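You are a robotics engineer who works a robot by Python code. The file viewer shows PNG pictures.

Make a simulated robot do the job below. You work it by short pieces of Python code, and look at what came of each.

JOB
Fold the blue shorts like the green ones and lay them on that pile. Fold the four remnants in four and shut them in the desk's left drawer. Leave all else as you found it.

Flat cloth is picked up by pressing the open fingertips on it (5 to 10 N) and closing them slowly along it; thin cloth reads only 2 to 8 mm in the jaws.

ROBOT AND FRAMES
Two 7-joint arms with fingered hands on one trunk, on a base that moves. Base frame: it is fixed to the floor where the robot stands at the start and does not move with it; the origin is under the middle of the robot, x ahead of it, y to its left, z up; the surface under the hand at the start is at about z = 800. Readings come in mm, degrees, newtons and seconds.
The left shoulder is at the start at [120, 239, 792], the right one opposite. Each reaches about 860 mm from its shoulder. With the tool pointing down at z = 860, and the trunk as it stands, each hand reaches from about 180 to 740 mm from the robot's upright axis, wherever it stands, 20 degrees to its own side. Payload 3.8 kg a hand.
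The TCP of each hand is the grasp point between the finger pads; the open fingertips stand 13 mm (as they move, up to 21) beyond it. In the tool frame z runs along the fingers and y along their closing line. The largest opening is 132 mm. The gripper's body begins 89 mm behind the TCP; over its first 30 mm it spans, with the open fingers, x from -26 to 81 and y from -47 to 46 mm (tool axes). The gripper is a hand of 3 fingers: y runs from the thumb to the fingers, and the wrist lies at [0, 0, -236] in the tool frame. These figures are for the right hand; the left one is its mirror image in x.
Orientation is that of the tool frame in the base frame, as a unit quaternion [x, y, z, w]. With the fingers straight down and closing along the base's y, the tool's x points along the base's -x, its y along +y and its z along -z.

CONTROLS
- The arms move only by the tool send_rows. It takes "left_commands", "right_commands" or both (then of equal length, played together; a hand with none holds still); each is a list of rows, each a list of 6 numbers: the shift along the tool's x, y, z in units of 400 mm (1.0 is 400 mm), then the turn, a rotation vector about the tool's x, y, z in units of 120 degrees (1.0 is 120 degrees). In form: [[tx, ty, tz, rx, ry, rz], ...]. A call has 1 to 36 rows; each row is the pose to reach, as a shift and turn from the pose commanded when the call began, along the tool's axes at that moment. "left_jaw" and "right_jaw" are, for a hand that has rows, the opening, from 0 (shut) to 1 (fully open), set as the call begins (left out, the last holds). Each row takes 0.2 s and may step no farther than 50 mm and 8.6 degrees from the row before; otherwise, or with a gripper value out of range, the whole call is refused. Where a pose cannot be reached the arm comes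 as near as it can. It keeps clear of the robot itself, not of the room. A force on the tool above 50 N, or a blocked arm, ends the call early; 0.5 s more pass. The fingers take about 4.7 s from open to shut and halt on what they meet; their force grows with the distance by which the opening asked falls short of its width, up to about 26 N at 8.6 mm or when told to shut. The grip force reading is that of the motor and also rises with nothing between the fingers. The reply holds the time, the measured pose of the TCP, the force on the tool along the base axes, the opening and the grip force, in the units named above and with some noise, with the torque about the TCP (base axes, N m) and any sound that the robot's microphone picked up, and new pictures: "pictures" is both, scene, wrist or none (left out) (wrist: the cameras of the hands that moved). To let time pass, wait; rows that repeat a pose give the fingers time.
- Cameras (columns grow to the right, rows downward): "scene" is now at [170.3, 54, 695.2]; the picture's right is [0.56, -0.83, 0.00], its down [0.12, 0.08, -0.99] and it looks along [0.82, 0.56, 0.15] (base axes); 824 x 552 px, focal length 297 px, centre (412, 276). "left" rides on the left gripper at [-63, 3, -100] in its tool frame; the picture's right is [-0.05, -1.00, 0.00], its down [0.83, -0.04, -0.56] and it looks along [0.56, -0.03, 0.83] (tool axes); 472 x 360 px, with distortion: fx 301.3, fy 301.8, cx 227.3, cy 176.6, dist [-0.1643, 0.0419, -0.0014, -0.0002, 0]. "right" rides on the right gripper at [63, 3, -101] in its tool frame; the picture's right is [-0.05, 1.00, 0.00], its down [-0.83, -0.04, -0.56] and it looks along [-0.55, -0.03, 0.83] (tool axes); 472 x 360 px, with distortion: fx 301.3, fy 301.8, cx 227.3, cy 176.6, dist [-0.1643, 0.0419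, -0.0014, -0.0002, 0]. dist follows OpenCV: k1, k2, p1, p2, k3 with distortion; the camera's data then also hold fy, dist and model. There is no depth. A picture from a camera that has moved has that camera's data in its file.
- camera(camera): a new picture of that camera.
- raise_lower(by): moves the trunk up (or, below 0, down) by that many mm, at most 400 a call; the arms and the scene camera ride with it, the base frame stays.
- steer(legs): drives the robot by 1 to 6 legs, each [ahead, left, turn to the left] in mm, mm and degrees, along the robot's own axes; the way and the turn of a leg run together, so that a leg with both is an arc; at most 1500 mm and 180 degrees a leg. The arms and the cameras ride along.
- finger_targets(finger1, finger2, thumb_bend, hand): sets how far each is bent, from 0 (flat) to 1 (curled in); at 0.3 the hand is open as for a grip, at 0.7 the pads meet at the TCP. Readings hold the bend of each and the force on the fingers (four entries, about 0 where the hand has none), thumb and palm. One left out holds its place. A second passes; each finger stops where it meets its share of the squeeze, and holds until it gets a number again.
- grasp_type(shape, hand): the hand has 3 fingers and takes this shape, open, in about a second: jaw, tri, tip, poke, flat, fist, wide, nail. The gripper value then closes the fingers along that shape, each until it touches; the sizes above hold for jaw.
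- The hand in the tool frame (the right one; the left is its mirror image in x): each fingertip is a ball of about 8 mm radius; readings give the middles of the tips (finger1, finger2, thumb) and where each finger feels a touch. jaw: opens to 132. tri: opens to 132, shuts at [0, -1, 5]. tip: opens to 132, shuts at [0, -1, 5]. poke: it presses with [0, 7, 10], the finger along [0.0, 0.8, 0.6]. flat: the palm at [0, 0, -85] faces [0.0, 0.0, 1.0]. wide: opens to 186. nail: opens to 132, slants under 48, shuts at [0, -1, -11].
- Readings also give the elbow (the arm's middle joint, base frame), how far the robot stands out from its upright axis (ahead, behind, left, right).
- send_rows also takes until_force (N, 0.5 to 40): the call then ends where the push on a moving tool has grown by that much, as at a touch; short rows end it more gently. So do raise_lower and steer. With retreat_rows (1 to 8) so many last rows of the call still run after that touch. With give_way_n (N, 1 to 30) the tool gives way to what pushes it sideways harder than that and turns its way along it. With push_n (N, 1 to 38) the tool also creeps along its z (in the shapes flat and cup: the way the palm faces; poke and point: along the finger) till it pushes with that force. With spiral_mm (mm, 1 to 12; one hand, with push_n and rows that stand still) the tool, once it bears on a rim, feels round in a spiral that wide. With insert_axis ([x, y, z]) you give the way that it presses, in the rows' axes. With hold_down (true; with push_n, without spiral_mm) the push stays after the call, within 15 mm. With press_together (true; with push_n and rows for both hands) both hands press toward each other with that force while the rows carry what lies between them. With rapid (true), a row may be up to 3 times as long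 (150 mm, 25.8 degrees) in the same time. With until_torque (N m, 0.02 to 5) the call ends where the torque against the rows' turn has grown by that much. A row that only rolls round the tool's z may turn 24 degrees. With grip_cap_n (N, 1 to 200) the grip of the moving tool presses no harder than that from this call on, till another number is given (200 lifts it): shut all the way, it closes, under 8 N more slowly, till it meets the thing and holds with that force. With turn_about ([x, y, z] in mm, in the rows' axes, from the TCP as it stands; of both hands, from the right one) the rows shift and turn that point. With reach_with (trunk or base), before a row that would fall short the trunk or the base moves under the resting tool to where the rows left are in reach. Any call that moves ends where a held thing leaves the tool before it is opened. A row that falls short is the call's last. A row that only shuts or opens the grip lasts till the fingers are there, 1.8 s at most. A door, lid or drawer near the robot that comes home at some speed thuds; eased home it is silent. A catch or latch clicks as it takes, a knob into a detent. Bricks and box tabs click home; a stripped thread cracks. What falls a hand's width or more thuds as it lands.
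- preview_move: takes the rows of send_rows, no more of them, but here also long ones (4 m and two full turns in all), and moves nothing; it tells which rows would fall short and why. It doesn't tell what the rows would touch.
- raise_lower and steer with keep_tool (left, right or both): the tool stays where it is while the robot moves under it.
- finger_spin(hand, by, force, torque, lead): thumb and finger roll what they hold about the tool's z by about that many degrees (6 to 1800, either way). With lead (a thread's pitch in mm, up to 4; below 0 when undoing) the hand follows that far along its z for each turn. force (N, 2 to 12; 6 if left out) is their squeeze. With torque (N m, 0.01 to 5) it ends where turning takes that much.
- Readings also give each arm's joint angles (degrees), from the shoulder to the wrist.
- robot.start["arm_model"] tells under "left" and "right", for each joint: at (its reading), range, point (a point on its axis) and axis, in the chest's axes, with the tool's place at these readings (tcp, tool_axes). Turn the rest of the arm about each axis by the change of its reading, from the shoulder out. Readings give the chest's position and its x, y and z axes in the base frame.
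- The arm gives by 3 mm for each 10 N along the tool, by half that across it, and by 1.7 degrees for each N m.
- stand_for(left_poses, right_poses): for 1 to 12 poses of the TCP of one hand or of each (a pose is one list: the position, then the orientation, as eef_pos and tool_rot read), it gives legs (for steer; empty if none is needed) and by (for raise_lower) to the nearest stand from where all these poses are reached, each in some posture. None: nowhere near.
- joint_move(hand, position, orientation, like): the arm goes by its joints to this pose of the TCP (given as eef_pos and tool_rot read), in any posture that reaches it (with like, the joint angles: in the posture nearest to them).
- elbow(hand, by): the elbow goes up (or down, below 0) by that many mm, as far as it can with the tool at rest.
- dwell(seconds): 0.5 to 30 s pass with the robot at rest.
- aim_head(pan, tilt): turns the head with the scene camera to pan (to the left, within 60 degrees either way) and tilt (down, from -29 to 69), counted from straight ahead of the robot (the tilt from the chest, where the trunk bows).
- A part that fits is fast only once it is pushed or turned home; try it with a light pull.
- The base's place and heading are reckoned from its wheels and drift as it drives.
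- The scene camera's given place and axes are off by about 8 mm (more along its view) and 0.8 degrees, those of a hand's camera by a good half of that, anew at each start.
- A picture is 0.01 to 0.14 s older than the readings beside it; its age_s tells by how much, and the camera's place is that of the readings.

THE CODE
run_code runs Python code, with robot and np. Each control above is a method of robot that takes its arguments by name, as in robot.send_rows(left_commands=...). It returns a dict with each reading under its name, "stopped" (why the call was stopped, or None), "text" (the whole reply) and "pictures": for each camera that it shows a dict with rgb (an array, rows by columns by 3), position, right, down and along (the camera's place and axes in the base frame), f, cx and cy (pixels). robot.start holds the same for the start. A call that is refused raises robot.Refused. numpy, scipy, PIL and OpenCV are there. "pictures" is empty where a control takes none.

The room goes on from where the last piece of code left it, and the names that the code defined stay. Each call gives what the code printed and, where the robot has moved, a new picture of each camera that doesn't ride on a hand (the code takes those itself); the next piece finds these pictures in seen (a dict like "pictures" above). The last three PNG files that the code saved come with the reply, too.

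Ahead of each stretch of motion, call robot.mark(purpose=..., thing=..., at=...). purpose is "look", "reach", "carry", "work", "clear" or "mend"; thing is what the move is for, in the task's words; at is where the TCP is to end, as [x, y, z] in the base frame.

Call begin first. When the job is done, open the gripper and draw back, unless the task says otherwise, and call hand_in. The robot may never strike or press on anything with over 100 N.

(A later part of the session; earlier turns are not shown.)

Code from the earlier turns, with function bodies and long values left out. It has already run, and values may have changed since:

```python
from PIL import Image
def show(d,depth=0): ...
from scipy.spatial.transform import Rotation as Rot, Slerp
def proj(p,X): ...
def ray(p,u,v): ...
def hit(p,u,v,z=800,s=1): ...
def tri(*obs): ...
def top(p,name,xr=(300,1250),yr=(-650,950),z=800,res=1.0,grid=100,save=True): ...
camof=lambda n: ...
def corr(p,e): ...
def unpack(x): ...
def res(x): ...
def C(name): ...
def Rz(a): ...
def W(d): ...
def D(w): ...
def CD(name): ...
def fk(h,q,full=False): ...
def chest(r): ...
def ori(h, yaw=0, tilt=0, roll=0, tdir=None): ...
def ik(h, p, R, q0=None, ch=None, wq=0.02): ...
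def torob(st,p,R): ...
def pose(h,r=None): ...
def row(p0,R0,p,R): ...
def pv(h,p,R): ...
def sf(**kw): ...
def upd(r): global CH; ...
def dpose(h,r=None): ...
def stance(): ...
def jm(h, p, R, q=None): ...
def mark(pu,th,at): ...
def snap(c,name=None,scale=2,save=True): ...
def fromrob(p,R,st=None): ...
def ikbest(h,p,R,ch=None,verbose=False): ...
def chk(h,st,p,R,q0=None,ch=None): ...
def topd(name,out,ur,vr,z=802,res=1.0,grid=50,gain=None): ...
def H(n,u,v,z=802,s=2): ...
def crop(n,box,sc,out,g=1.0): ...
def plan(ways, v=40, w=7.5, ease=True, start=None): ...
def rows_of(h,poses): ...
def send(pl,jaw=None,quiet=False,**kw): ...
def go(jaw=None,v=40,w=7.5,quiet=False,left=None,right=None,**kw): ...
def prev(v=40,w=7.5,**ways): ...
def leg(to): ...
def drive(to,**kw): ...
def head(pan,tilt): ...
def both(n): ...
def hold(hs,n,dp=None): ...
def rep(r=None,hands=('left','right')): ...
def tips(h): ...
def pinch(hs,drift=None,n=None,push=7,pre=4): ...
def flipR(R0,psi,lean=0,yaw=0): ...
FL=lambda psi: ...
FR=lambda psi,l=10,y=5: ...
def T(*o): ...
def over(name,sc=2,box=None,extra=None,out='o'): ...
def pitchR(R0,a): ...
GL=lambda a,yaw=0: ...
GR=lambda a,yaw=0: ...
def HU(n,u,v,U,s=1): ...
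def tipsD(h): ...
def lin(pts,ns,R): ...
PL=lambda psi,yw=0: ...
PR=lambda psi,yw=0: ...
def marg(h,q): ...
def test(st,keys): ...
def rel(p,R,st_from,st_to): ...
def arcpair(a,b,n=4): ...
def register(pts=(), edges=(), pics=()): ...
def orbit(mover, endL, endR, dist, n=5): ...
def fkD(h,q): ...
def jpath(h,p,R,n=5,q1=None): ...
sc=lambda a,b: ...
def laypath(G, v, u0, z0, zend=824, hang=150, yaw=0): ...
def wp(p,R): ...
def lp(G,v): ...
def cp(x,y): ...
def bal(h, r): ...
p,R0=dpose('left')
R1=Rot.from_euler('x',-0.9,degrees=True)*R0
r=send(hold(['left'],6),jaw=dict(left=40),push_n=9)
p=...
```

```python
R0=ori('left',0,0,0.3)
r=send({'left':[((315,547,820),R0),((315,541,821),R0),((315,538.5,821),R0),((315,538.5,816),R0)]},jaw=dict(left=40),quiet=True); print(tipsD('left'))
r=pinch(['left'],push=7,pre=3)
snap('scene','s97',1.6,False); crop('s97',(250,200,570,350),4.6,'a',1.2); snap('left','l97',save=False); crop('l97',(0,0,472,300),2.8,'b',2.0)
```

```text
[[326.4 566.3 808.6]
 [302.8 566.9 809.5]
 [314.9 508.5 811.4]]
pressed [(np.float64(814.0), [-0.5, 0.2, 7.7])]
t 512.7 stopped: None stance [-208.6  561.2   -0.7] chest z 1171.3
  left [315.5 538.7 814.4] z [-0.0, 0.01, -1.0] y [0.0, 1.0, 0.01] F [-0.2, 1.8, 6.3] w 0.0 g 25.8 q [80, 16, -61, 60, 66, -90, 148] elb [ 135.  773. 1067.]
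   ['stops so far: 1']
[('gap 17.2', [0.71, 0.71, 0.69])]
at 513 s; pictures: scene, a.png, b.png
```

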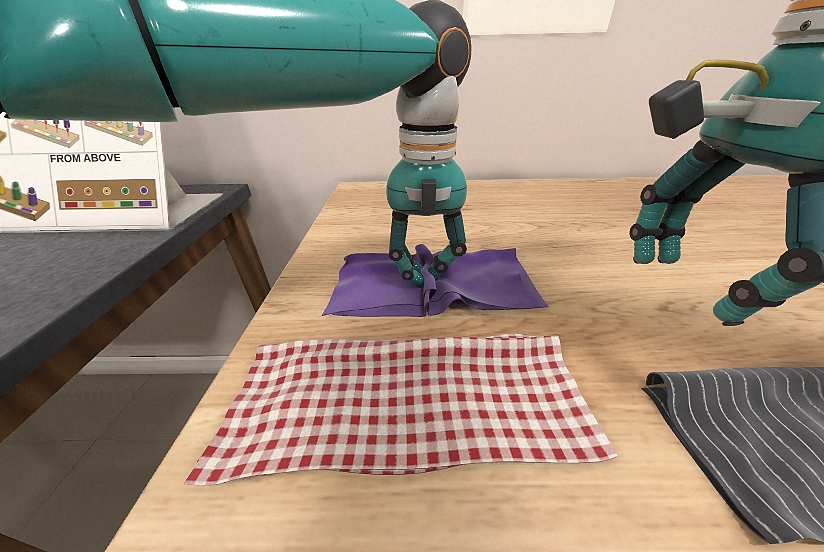

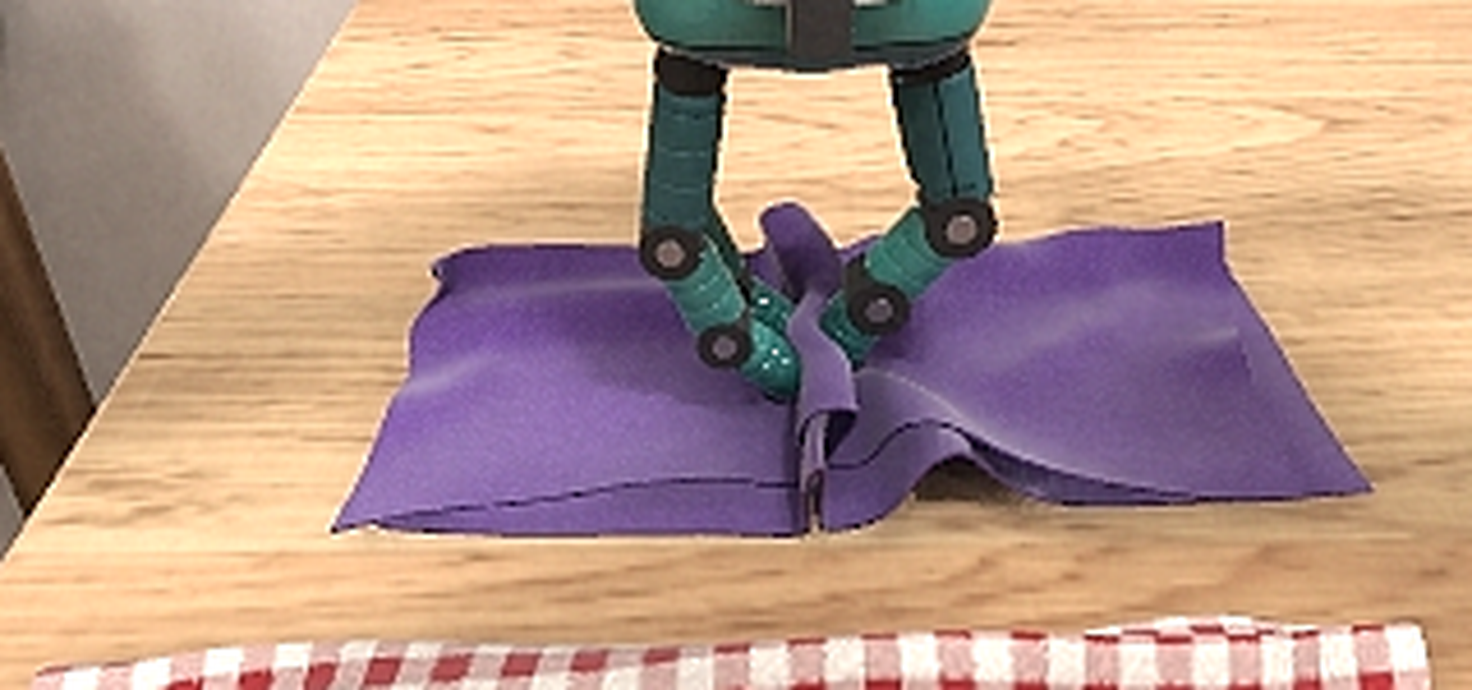

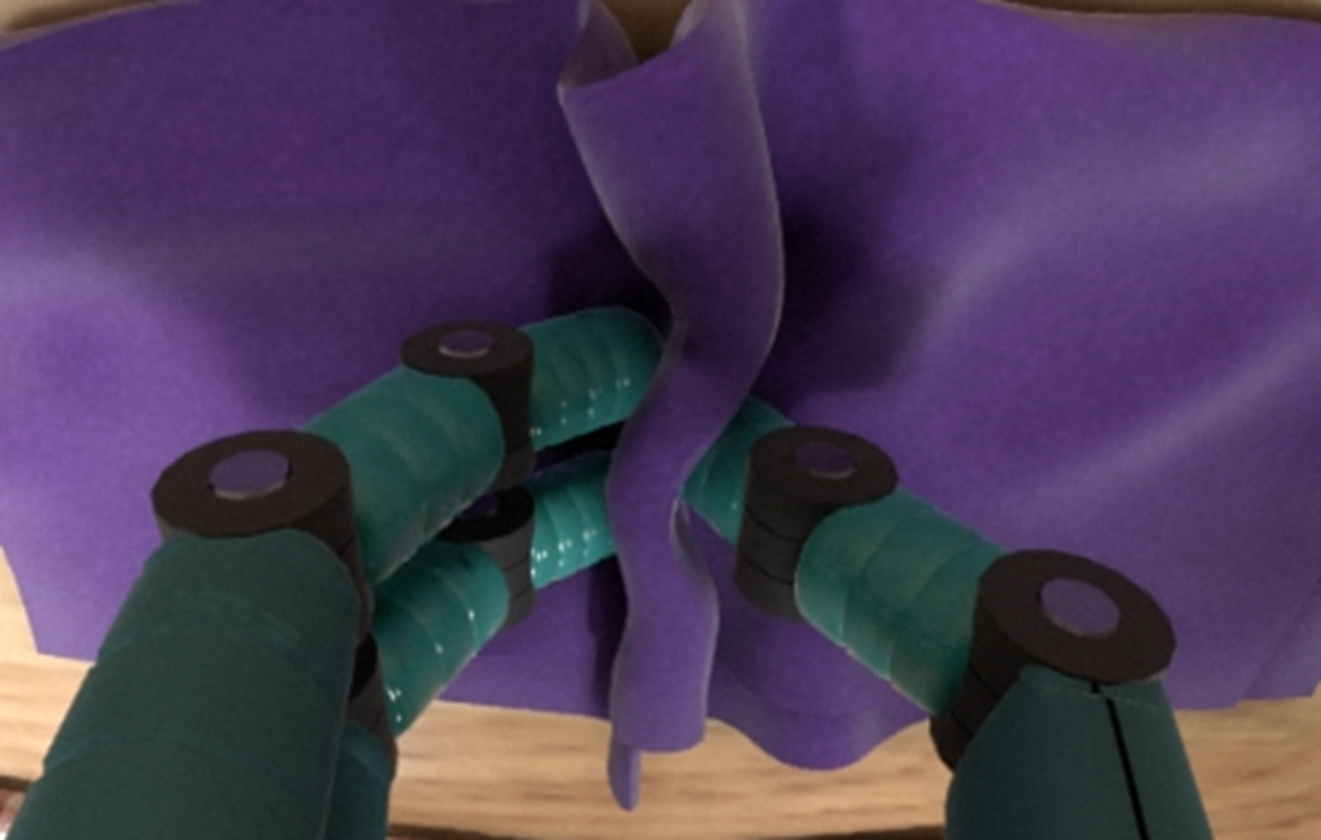

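```python
mark('work','purple remnant',[300,560,985])
L=[((315,540,860),ori('left',0)),((310,555,985),ori('left',0))]
o=prev(left=L,v=22); print(o['text'][:60])
r=go(left=L,v=22); print(tips('left'))
snap('scene','s98',1.6,False); crop('s98',(280,90,560,330),4.2,'a',1.2); both(98)
```

```text
9 rows: ['every row is in reach']
every row is in reach
left fingertips at the last pose, as n
t 515.0 stopped: None stance [-208.6  561.2   -0.7] chest z 1171.5
  left [309.7 555.7 982.4] z [-0.0, -0.0, -1.0] y [0.0, 1.0, -0.0] F [0.1, 0.4, -0.2] w 0.0 g 26.2 q [91, 24, -54, 72, 77, -105, 153] elb [ 155.  802. 1149.]
   ['stops so far: 1']
('gap 16.4', [0.71, 0.71, 0.69])
at 516 s; pictures: scene, a.png, both.png
```

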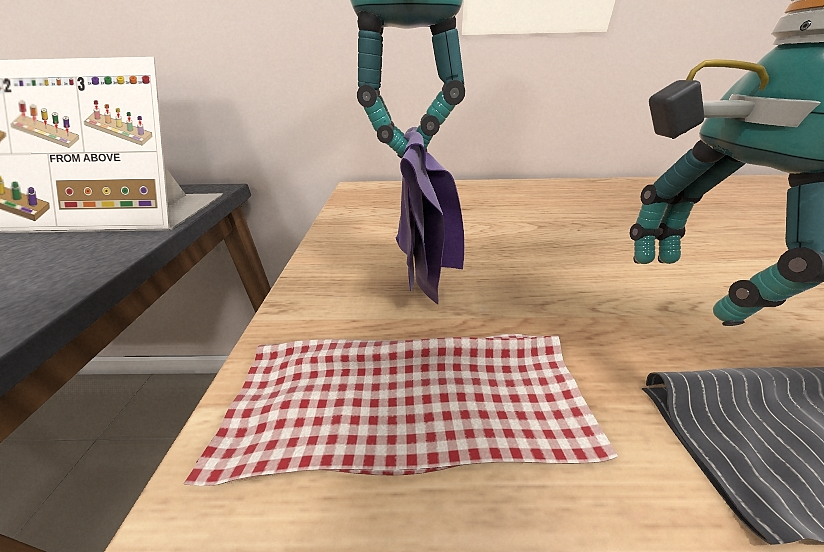

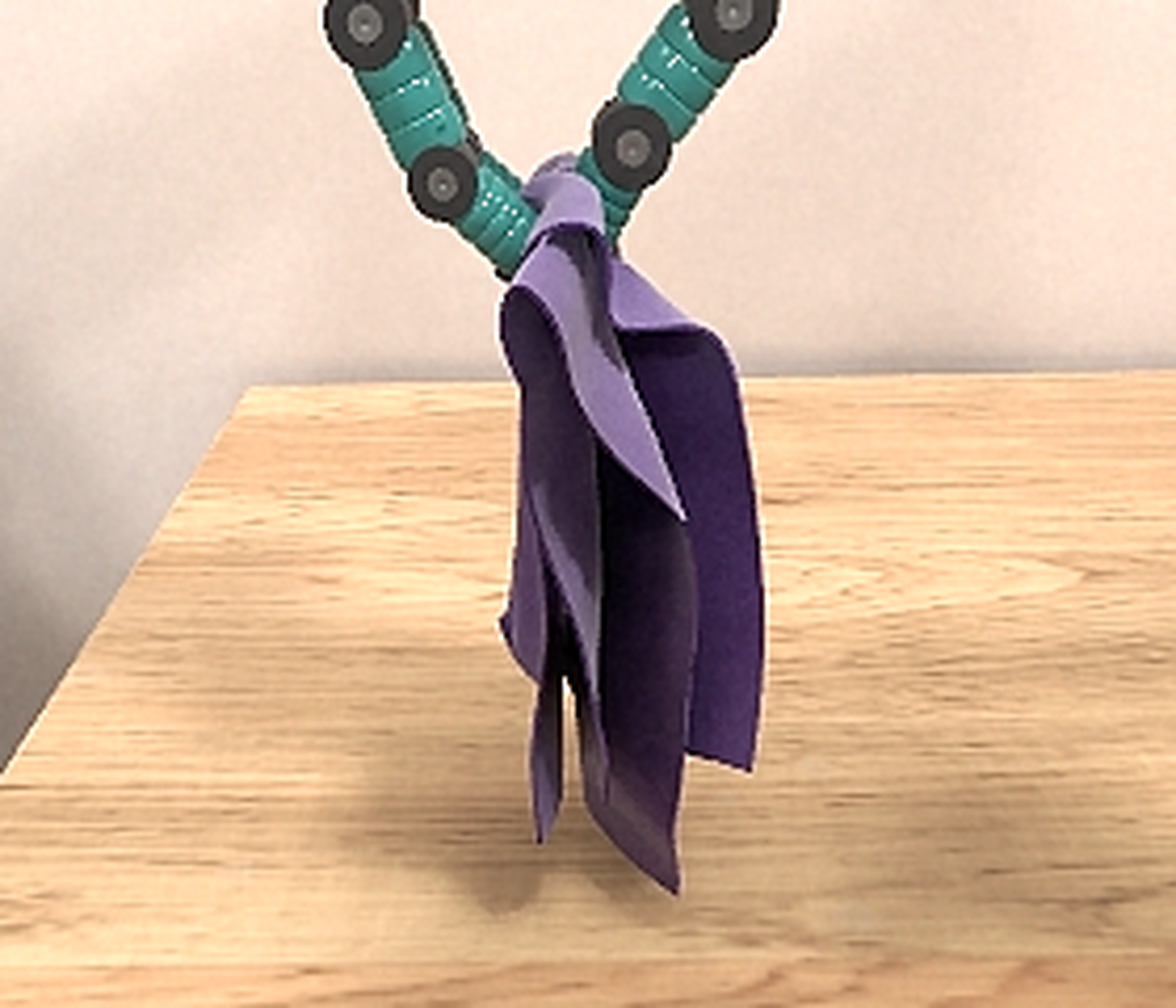

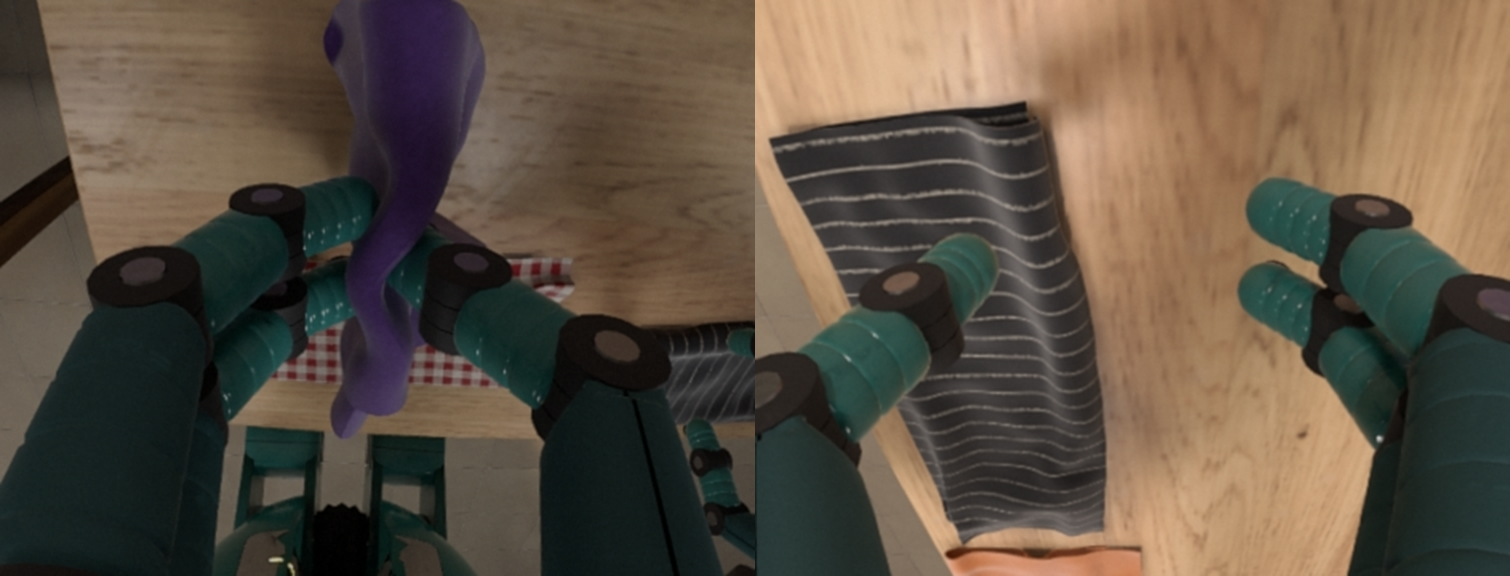

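```python
print(HU('s98',438,303,262,1))
mark('reach','left drawer',[-40,344,790])
Rk=ori('right',180,-45)
L=[((290,600,1005),ori('left',0,12))]; R_=[((185,325,875),ori('right',180,-35))]
o=prev(left=L,right=R_,v=35); print(o['text'][:60])
if 'every row' in o['text'][:60]:
    r=go(left=L,right=R_,jaw=dict(right=56),v=35)
    r=drive((-450,585,0))
    snap('scene','s99',1.6,True); both(99)
```

```text
[262.  528.7 807. ]
14 rows: ['every row is in reach']
every row is in reach
left fingertips at the last pose, as n
t 519.6 stopped: None stance [-208.6  561.2   -0.7] chest z 1171.5
  left [ 290.2  599.9 1004.7] z [0.21, 0.0, -0.98] y [-0.01, 1.0, 0.0] F [0.3, 0.1, -0.1] w 0.0 g 25.6 q [87, 36, -52, 96, 72, -105, 163] elb [ 147.  869. 1147.]
  right [185.3 324.7 874.3] z [0.58, 0.0, -0.82] y [-0.0, 1.0, -0.0] F [-0.6, -0.2, -0.4] w 55.8 g 0.0 q [75, 78, -89, 144, 29, -72, 8] elb [   2.   51. 1177.]
   ['stops so far: 1']
t 521.9 stopped: None stance [-450.1  584.9   -0.2] chest z 1171.2
  left [  50.3  630.3 1004.4] z [0.21, 0.01, -0.98] y [-0.02, 1.0, 0.0] F [0.2, 0.1, -0.1] w 0.0 g 26.1 q [87, 36, -52, 96, 72, -105, 164] elb [ -96.  897. 1147.]
  right [-51.2 354.  874.5] z [0.57, 0.01, -0.82] y [-0.01, 1.0, -0.0] F [-0.7, -0.5, -0.5] w 55.8 g 0.2 q [75, 78, -89, 144, 30, -72, 8] elb [-231.   78. 1178.]
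   ['stops so far: 1']
at 523 s; pictures: scene, s99.png, both.png
```

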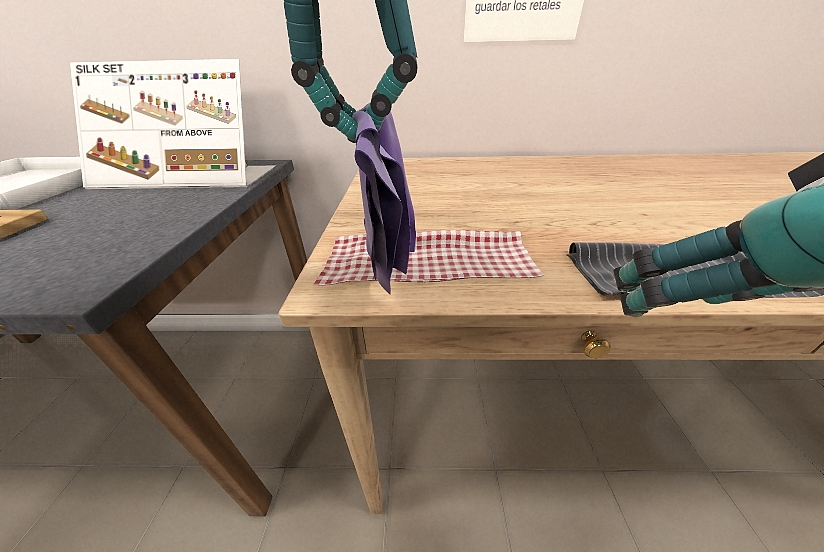

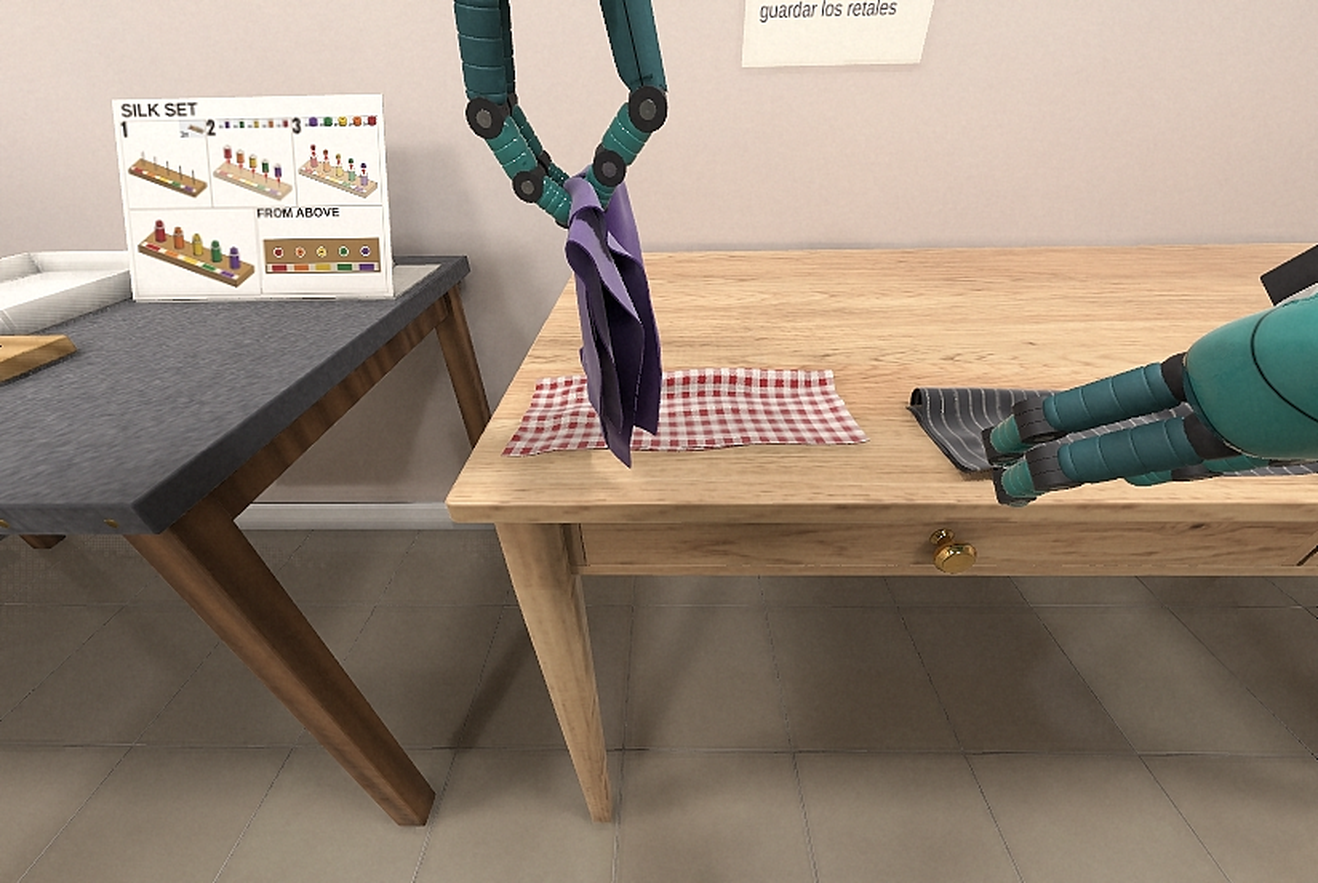

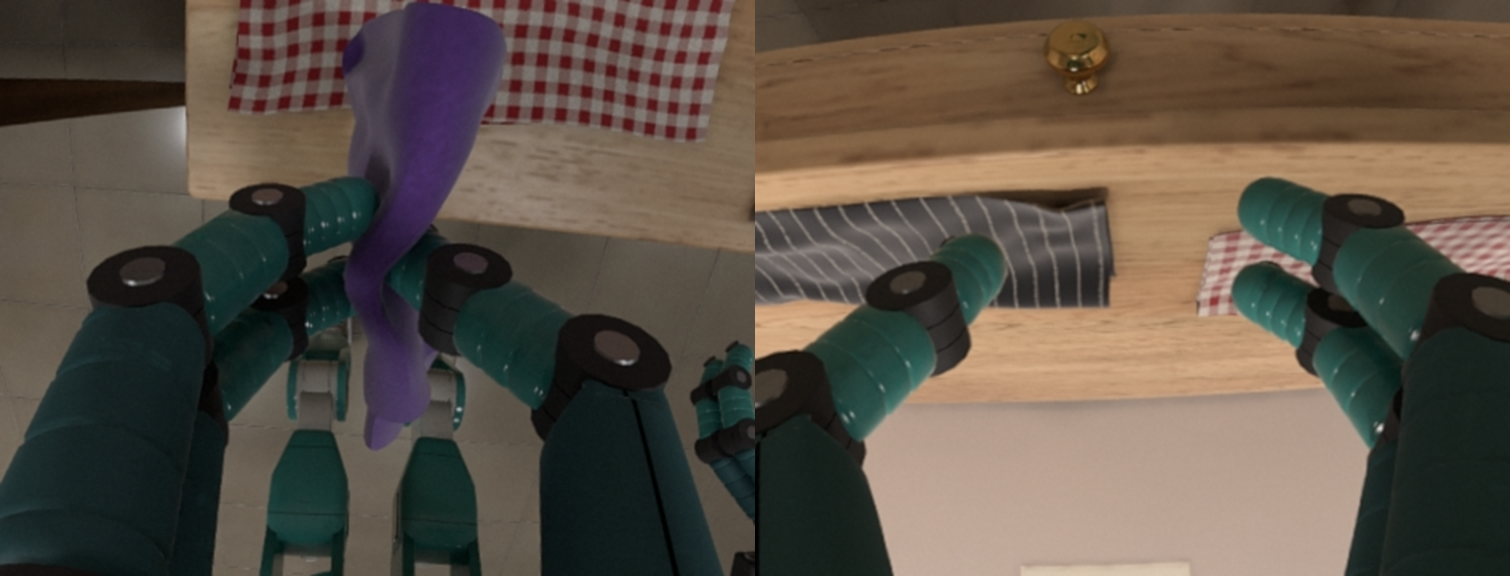

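```python
a=crop('s99',(570,320,625,370),12,None); b=crop('r99',(170,5,235,65),10,None,1.4)
im=Image.new('RGB',(a.width+b.width,600)); im.paste(a,(0,0)); im.paste(b,(a.width,0)); im.save('both.png')
print('head',T(('s99',954,557,1.6),('r99',322,52,1.6)))
print('base',T(('s99',941,539,1.6),('r99',326,84,1.6)))
print('slab edge',H('s99',950,504,801,1.6),H('r99',330,150,801,1.6),H('s99',447,502,801,1.6))
print('drawer L',HU('s99',582,566,52,1.6),'R',HU('s99',1298,565,52,1.6))
```

```text
head (array([ 23.1, 336.4, 719.4]), array([2.1, 2.1]))
base (array([ 46.6, 336.1, 717.9]), array([1.2, 1.2]))
slab edge [  5.4 376.  801. ] [ -3.5 342.8 801. ] [ 13.  752.3 801. ]
drawer L [ 52.  668.  680.7] R [ 52.  -21.9 673.7]
at 523 s; pictures: both.png
```

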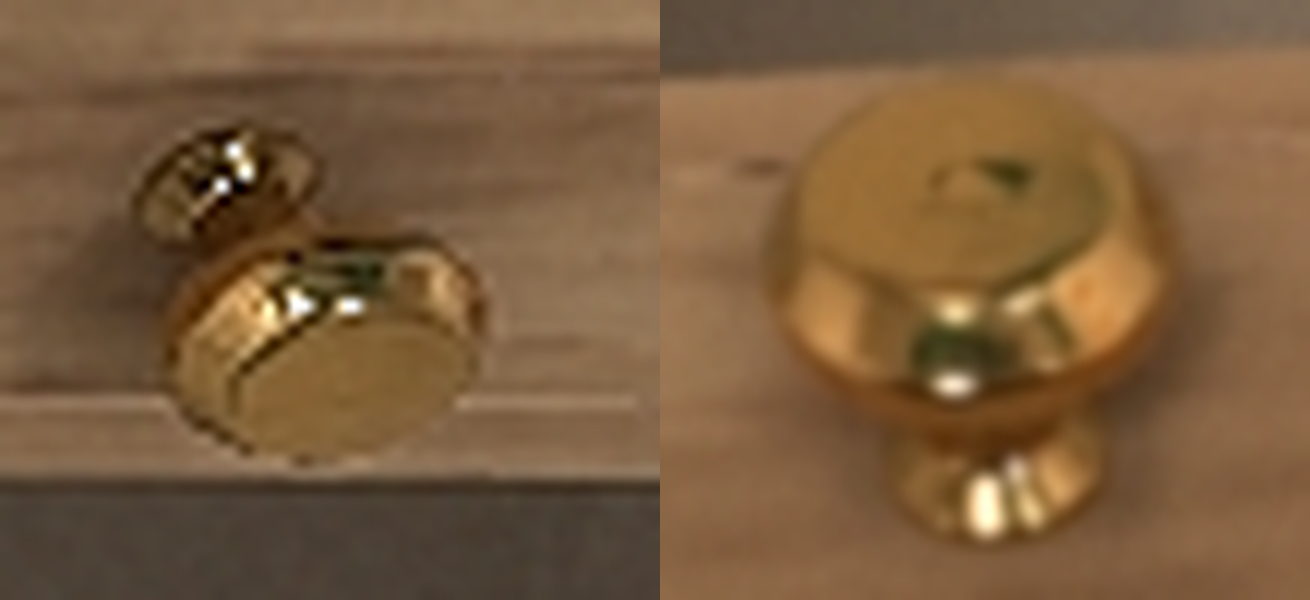

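```python
for pit in (55,65,72):
    Rk=ori('right',180,-pit); ax=Rk.apply([0,0,1]); K=np.array([25,336,721.])
    R_=[((-60,340,800),ori('right',180,-(pit+35)/2)),(K-55*ax,Rk),(K,Rk),(K-[280,0,0],Rk)]
    o=prev(right=R_,v=40); print(pit,o['text'][:500].split('\n')[0])
    for u in (25,-255): chk('right',stance(),(u,336,721),Rk)
```

```text
13 rows: ['every row is in reach']
55 every row is in reach
right rob [ 476.  -247.1  721. ] err 0.0 [ 11.  40. -35. 110. -15. -49. -27.] elbow [  55. -435.  909.] wrist [ 282. -248.  857.]
right rob [ 196.  -248.2  721. ] err 0.1 [-44.  29. -25. 129. -54. -26. -22.] elbow [-234. -366.  997.] wrist [   2. -249.  857.]
14 rows: ['every row is in reach']
65 every row is in reach
right rob [ 476.  -247.1  721. ] err 0.0 [ 13.  44. -44. 106. -37. -46.  -4.] elbow [  62. -447.  920.] wrist [ 262. -248.  821.]
right rob [ 196.  -248.2  721. ] err 0.0 [-18.  54. -62. 123. -79. -63.  20.] elbow [ -95. -486.  986.] wrist [ -18. -249.  821.]
15 rows: ['every row is in reach']
72 every row is in reach
right rob [ 476.  -247.1  721. ] err 0.0 [ 41.  54. -89. 102. -45. -69.  33.] elbow [ 184. -463.  990.] wrist [ 251. -248.  794.]
right rob [ 196.  -248.2  721. ] err 0.0 [-20.  51. -60. 116. -91. -63.  27.] elbow [-109. -472.  977.] wrist [ -29. -249.  794.]
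at 526 s; pictures: scene
```

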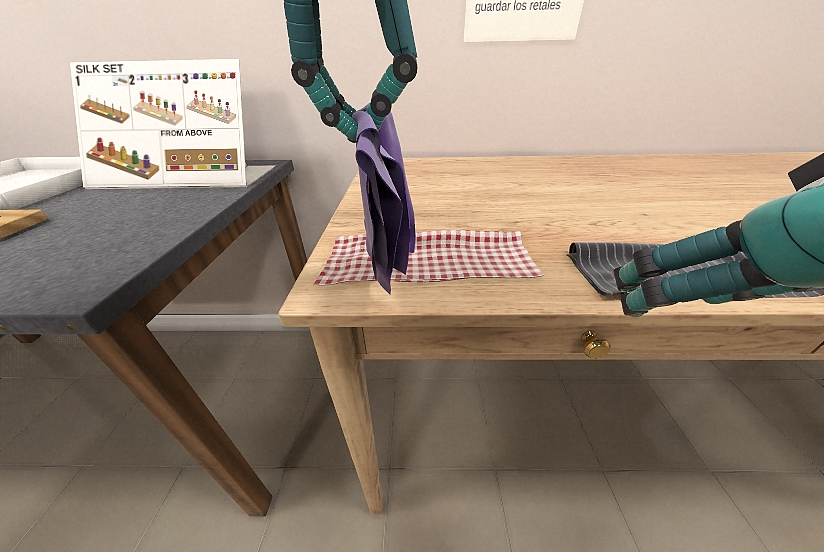

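```python
Rk=ori('right',180,-68); ax=Rk.apply([0,0,1]); K=np.array([25,336,721.])
mark('reach','left drawer',K)
r=go(right=[((-58,342,800),ori('right',180,-52)),(K-50*ax,Rk)],v=35)
snap('scene','s100',1.6,False); crop('s100',(520,270,760,400),5,'a'); snap('right','r100',2.4,True)
q=CD('r100'); print([np.round(np.array(proj(q,t))*2.4) for t in tipsD('right')], np.array(proj(q,np.array([22,336,720.])))*2.4)
q=CD('s100'); print([np.round((np.array(proj(q,t))-[520,270])*5) for t in tipsD('right')])
```

```text
t 527.3 stopped: None stance [-450.3  584.9   -0.2] chest z 1171.0
  right [-21.4 336.  740.4] z [0.93, 0.0, -0.37] y [-0.0, 1.0, 0.0] F [-1.1, -0.8, -0.7] w 55.8 g 0.0 q [61, 55, -117, 114, -35, -85, 44] elb [-206.  134. 1046.]
   ['stops so far: 1']
[array([758., 321.]), array([745., 446.]), array([325., 412.])] [537.7 282.5]
[array([339., 516.]), array([351., 427.]), array([643., 472.])]
at 528 s; pictures: scene, a.png, r100.png
```

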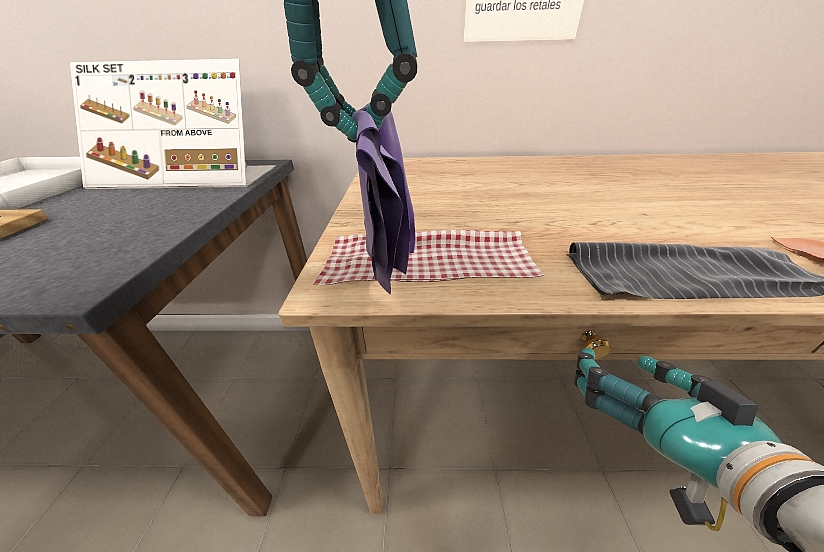

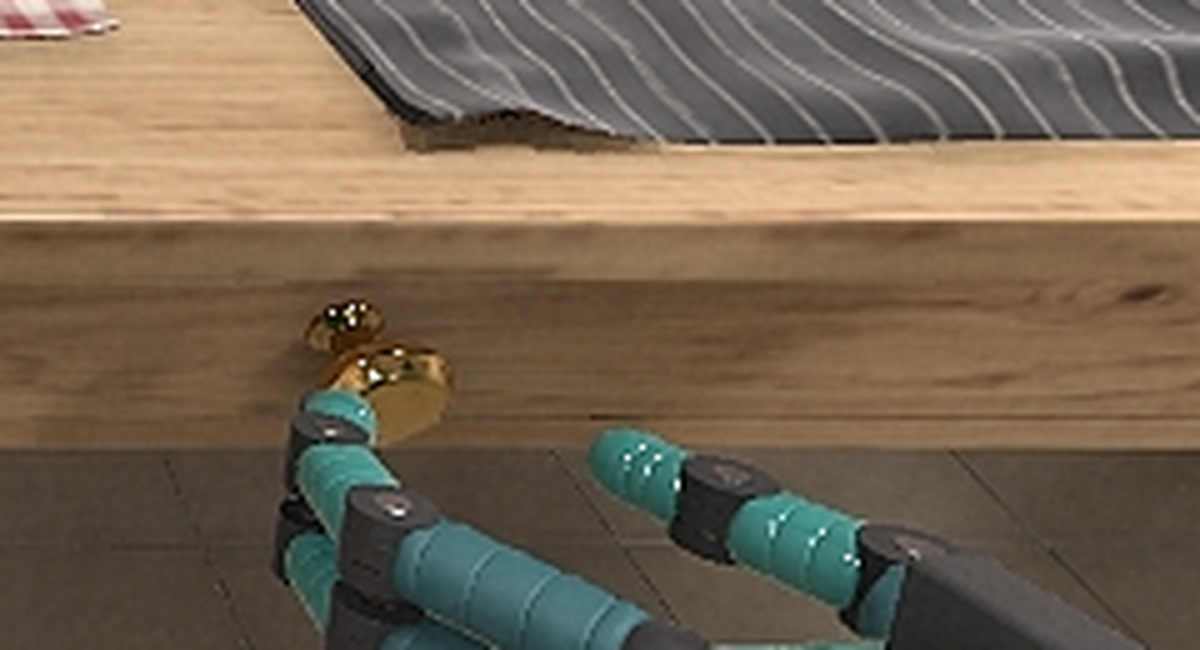

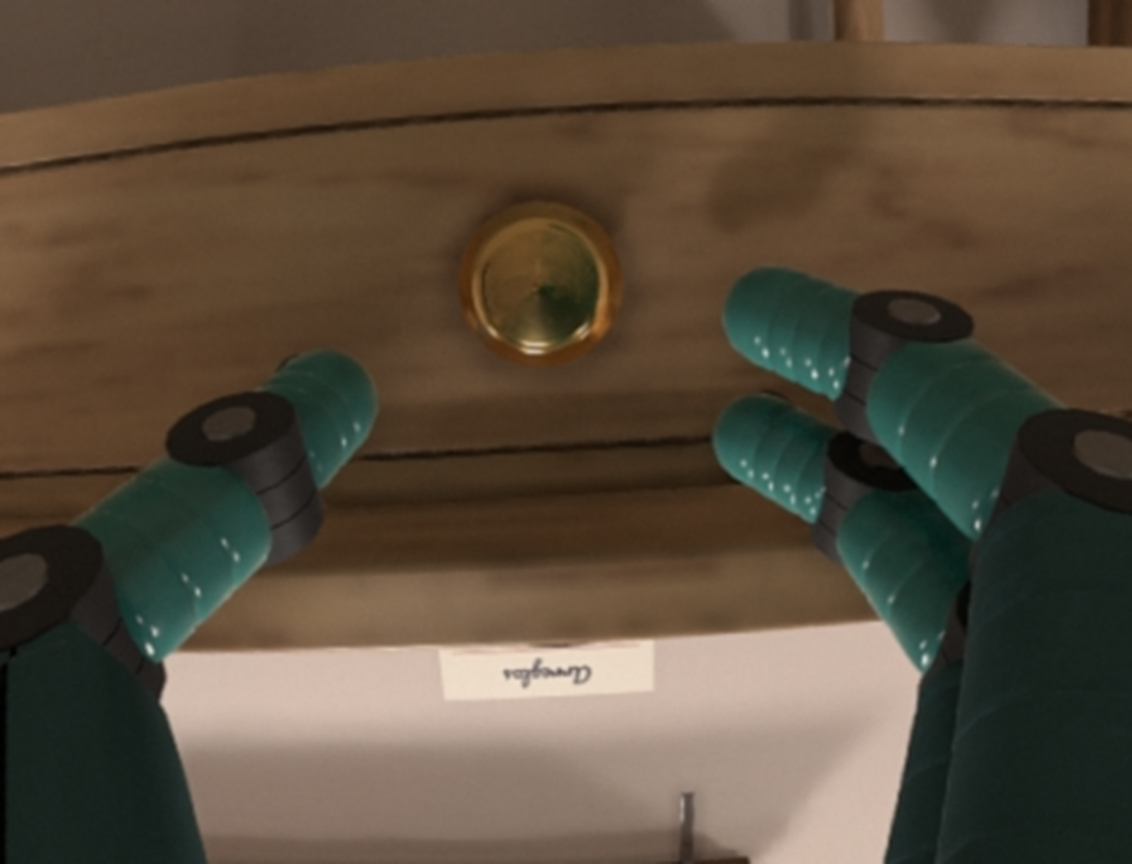

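```python
print(T(('r99',322,52,1.6),('r100',541,283,2.4)))
K=np.array([24,335.5,723.])
p,_=dpose('right')
r=send({'right':lin([p,K],[4],Rk)},until_force=6)
r=send(hold(['right'],7),jaw=dict(right=0)); print(tips('right'),tipsD('right'),r['right_finger forces'])
snap('scene','s101',1.6,False); crop('s101',(520,270,760,400),5,'a'); snap('right','r101',2.4,True)
```

```text
(array([ 19.7, 336.7, 720. ]), array([0., 0.]))
t 531.3 stopped: None stance [-450.3  584.9   -0.2] chest z 1171.0
  right [ 23.8 335.3 722.1] z [0.92, 0.0, -0.38] y [-0.0, 1.0, 0.0] F [-0.8, -0.8, -0.6] w 55.8 g 0.1 q [62, 53, -114, 106, -32, -77, 45] elb [-195.  145. 1044.]
   ['stops so far: 1']
t 534.6 stopped: None stance [-450.3  584.9   -0.2] chest z 1171.0
  right [ 25.7 334.8 721.8] z [0.92, 0.0, -0.38] y [-0.0, 1.0, 0.0] F [2.7, -1.9, -0.6] w 23.5 g 25.7 q [62, 53, -114, 105, -32, -77, 45] elb [-195.  145. 1044.]
   ['stops so far: 1']
('gap 37.8', [0.64, 0.68, 0.61]) [[ 25.6 352.7 708.4]
 [ 33.6 348.  731.9]
 [ 28.3 312.5 721.3]] [13.8, 10.8, 0.0, 0.0, 22.2, 0.0]
at 535 s; pictures: scene, a.png, r101.png
```

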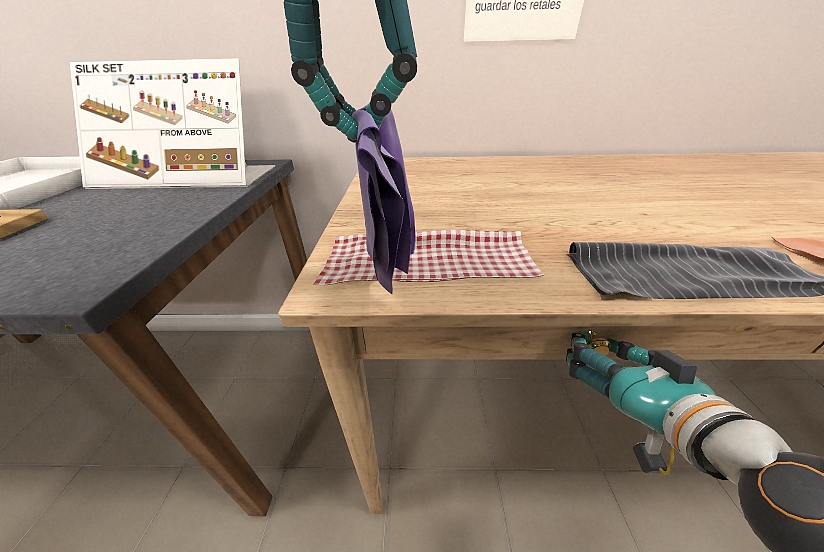

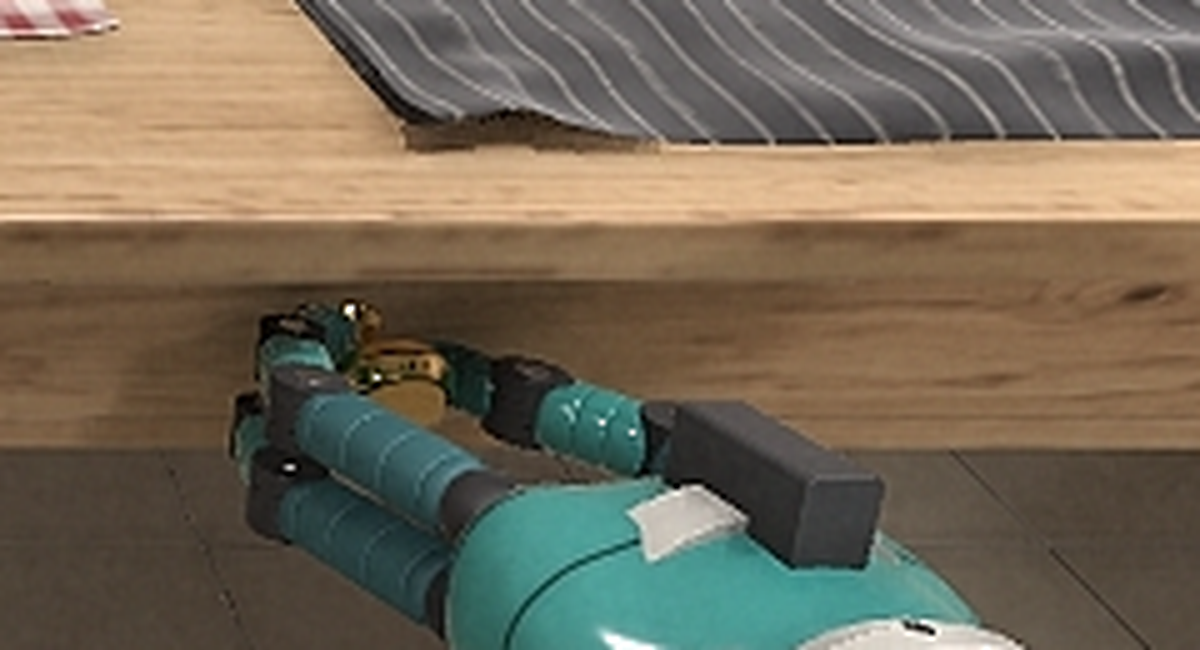

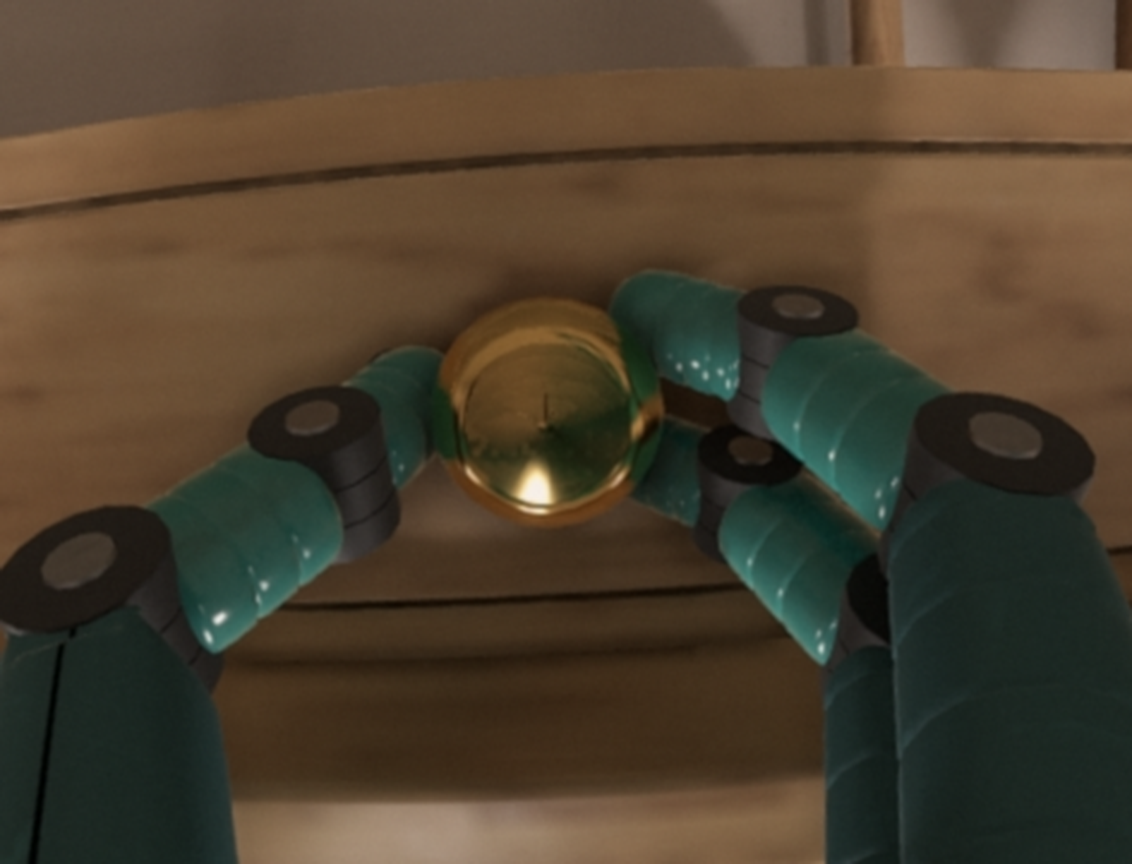

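```python
mark('work','left drawer',[-235,341,722])
p,R0=dpose('right'); dd=np.array([-1,0.021,0])
r=send({'right':lin([p,p+25*dd],[3],R0)},until_force=22,give_way_n=8)
if not r['stopped']:
    p1,R1=dpose('right')
    r=send({'right':lin([p1,p1+155*dd],[10],R1)},give_way_n=8)
print(tips('right'))
snap('scene','s102',1.6,True); both(102)
```

```text
t 536.4 stopped: None stance [-450.3  584.9   -0.2] chest z 1171.0
  right [  6.8 334.7 722. ] z [0.93, -0.01, -0.38] y [0.0, 1.0, -0.0] F [13.7, -4.4, -0.9] w 23.5 g 26.0 q [60, 53, -114, 108, -33, -80, 44] elb [-203.  142. 1038.]
   ['stops so far: 1']
t 539.0 stopped: None stance [-450.3  584.9   -0.2] chest z 1171.0
  right [-149.1  337.   722.4] z [0.93, -0.0, -0.38] y [0.0, 1.0, -0.0] F [11.9, -4.8, -0.8] w 23.5 g 26.3 q [44, 54, -119, 120, -50, -99, 38] elb [-269.  120.  991.]
   ['stops so far: 1']
('gap 37.8', [0.64, 0.67, 0.61])
at 540 s; pictures: scene, s102.png, both.png
```

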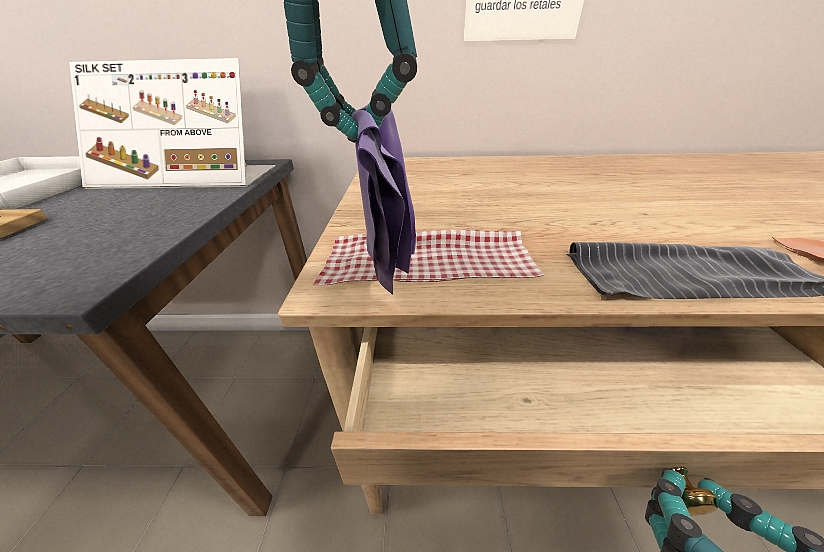

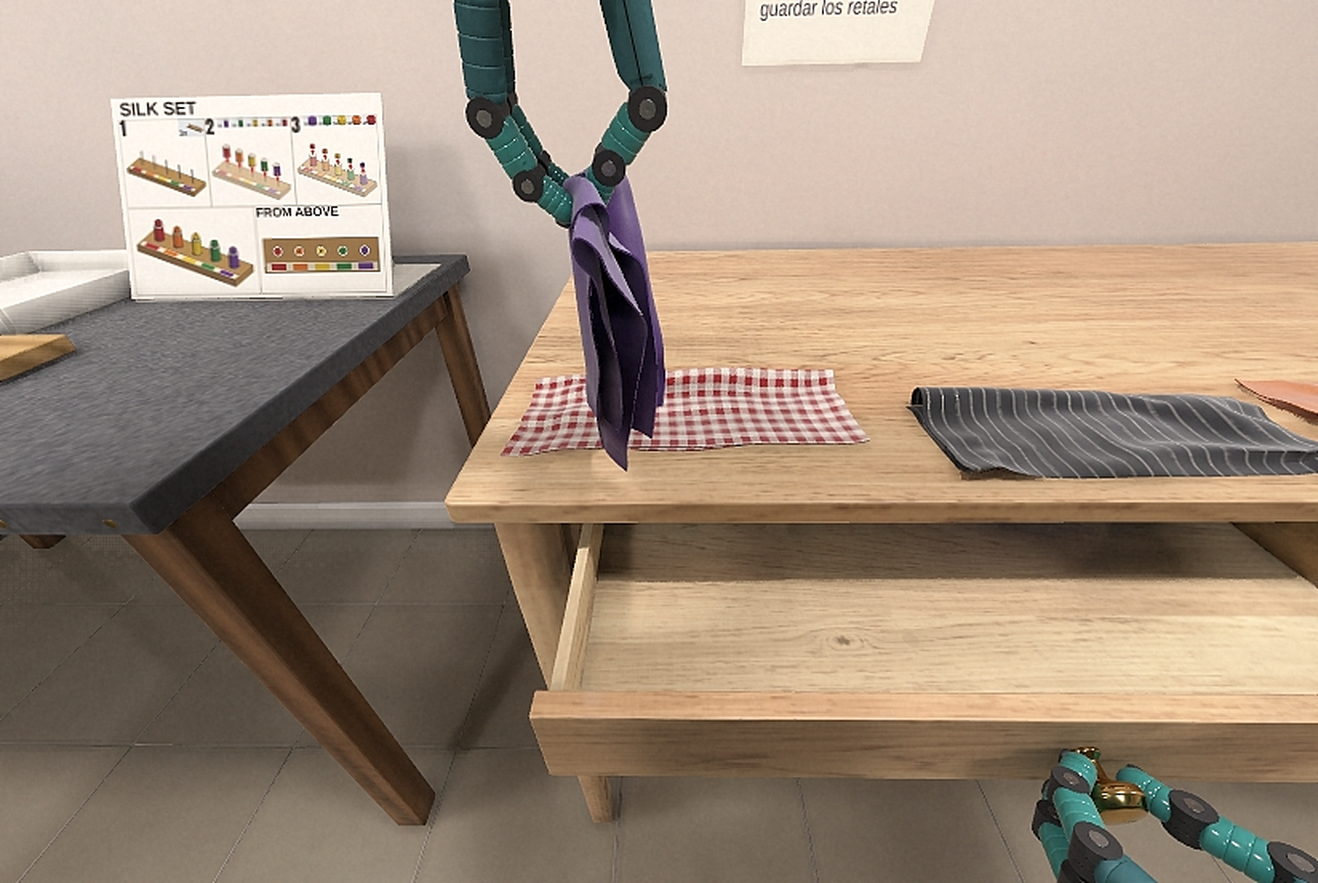

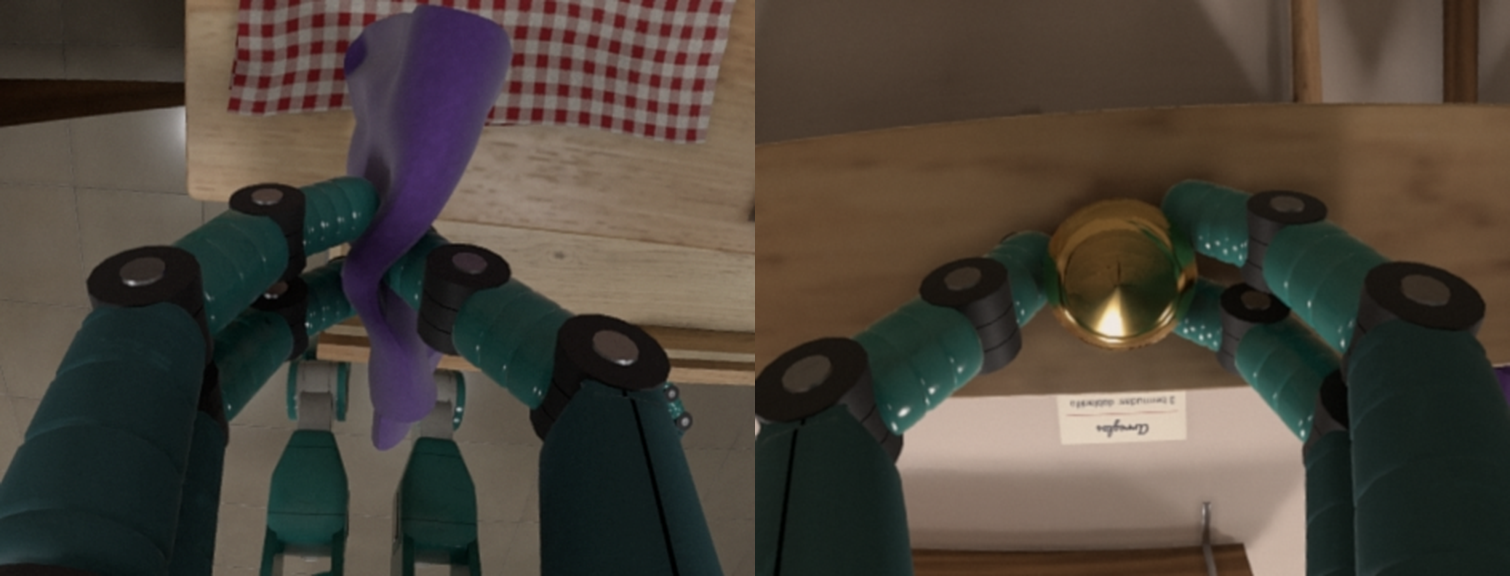

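```python
crop('l102',(130,190,400,360),5,'a',1.8)
for n,p in dict(frontTL=(531,713),frontBL=(549,774),frontT=(1000,720)).items(): print(n,HU('s102',*p,-126,1.6))
for z in (685,695,705):
    print(z,'floor L',H('s102',582,688,z,1.6),H('s102',604,530,z,1.6),'floor R',H('s102',1232,522,z,1.6),H('s102',1316,586,z,1.6))
print('knot',T(('s102',841,641,1.6),('l102',560,256,1.6)))
print('wall top',H('s102',562,688,750,1.6),H('s102',590,530,750,1.6),'front inner top',H('s102',800,692,760,1.6))
```

```text
frontTL [-126.   662.   769.2]
frontBL [-126.   664.3  687.1]
frontT [-126.   399.3  758.7]
685 floor L [-68.6 650.7 685. ] [ 95.4 650.3 685. ] floor R [ 98.5   4.8 685. ] [ 18.9   8.  685. ]
695 floor L [-73.8 648.9 695. ] [ 85.7 648.5 695. ] floor R [ 88.7  21.  695. ] [ 11.3  24.1 695. ]
705 floor L [-79.  647.1 705. ] [ 75.9 646.7 705. ] floor R [ 78.8  37.2 705. ] [  3.7  40.2 705. ]
knot (array([-41.9, 445.3, 705.3]), array([6.4, 6.4]))
wall top [-102.2  651.3  750. ] [ 32.2 650.5 750. ] front inner top [-110.5  507.8  760. ]
at 540 s; pictures: a.png
```

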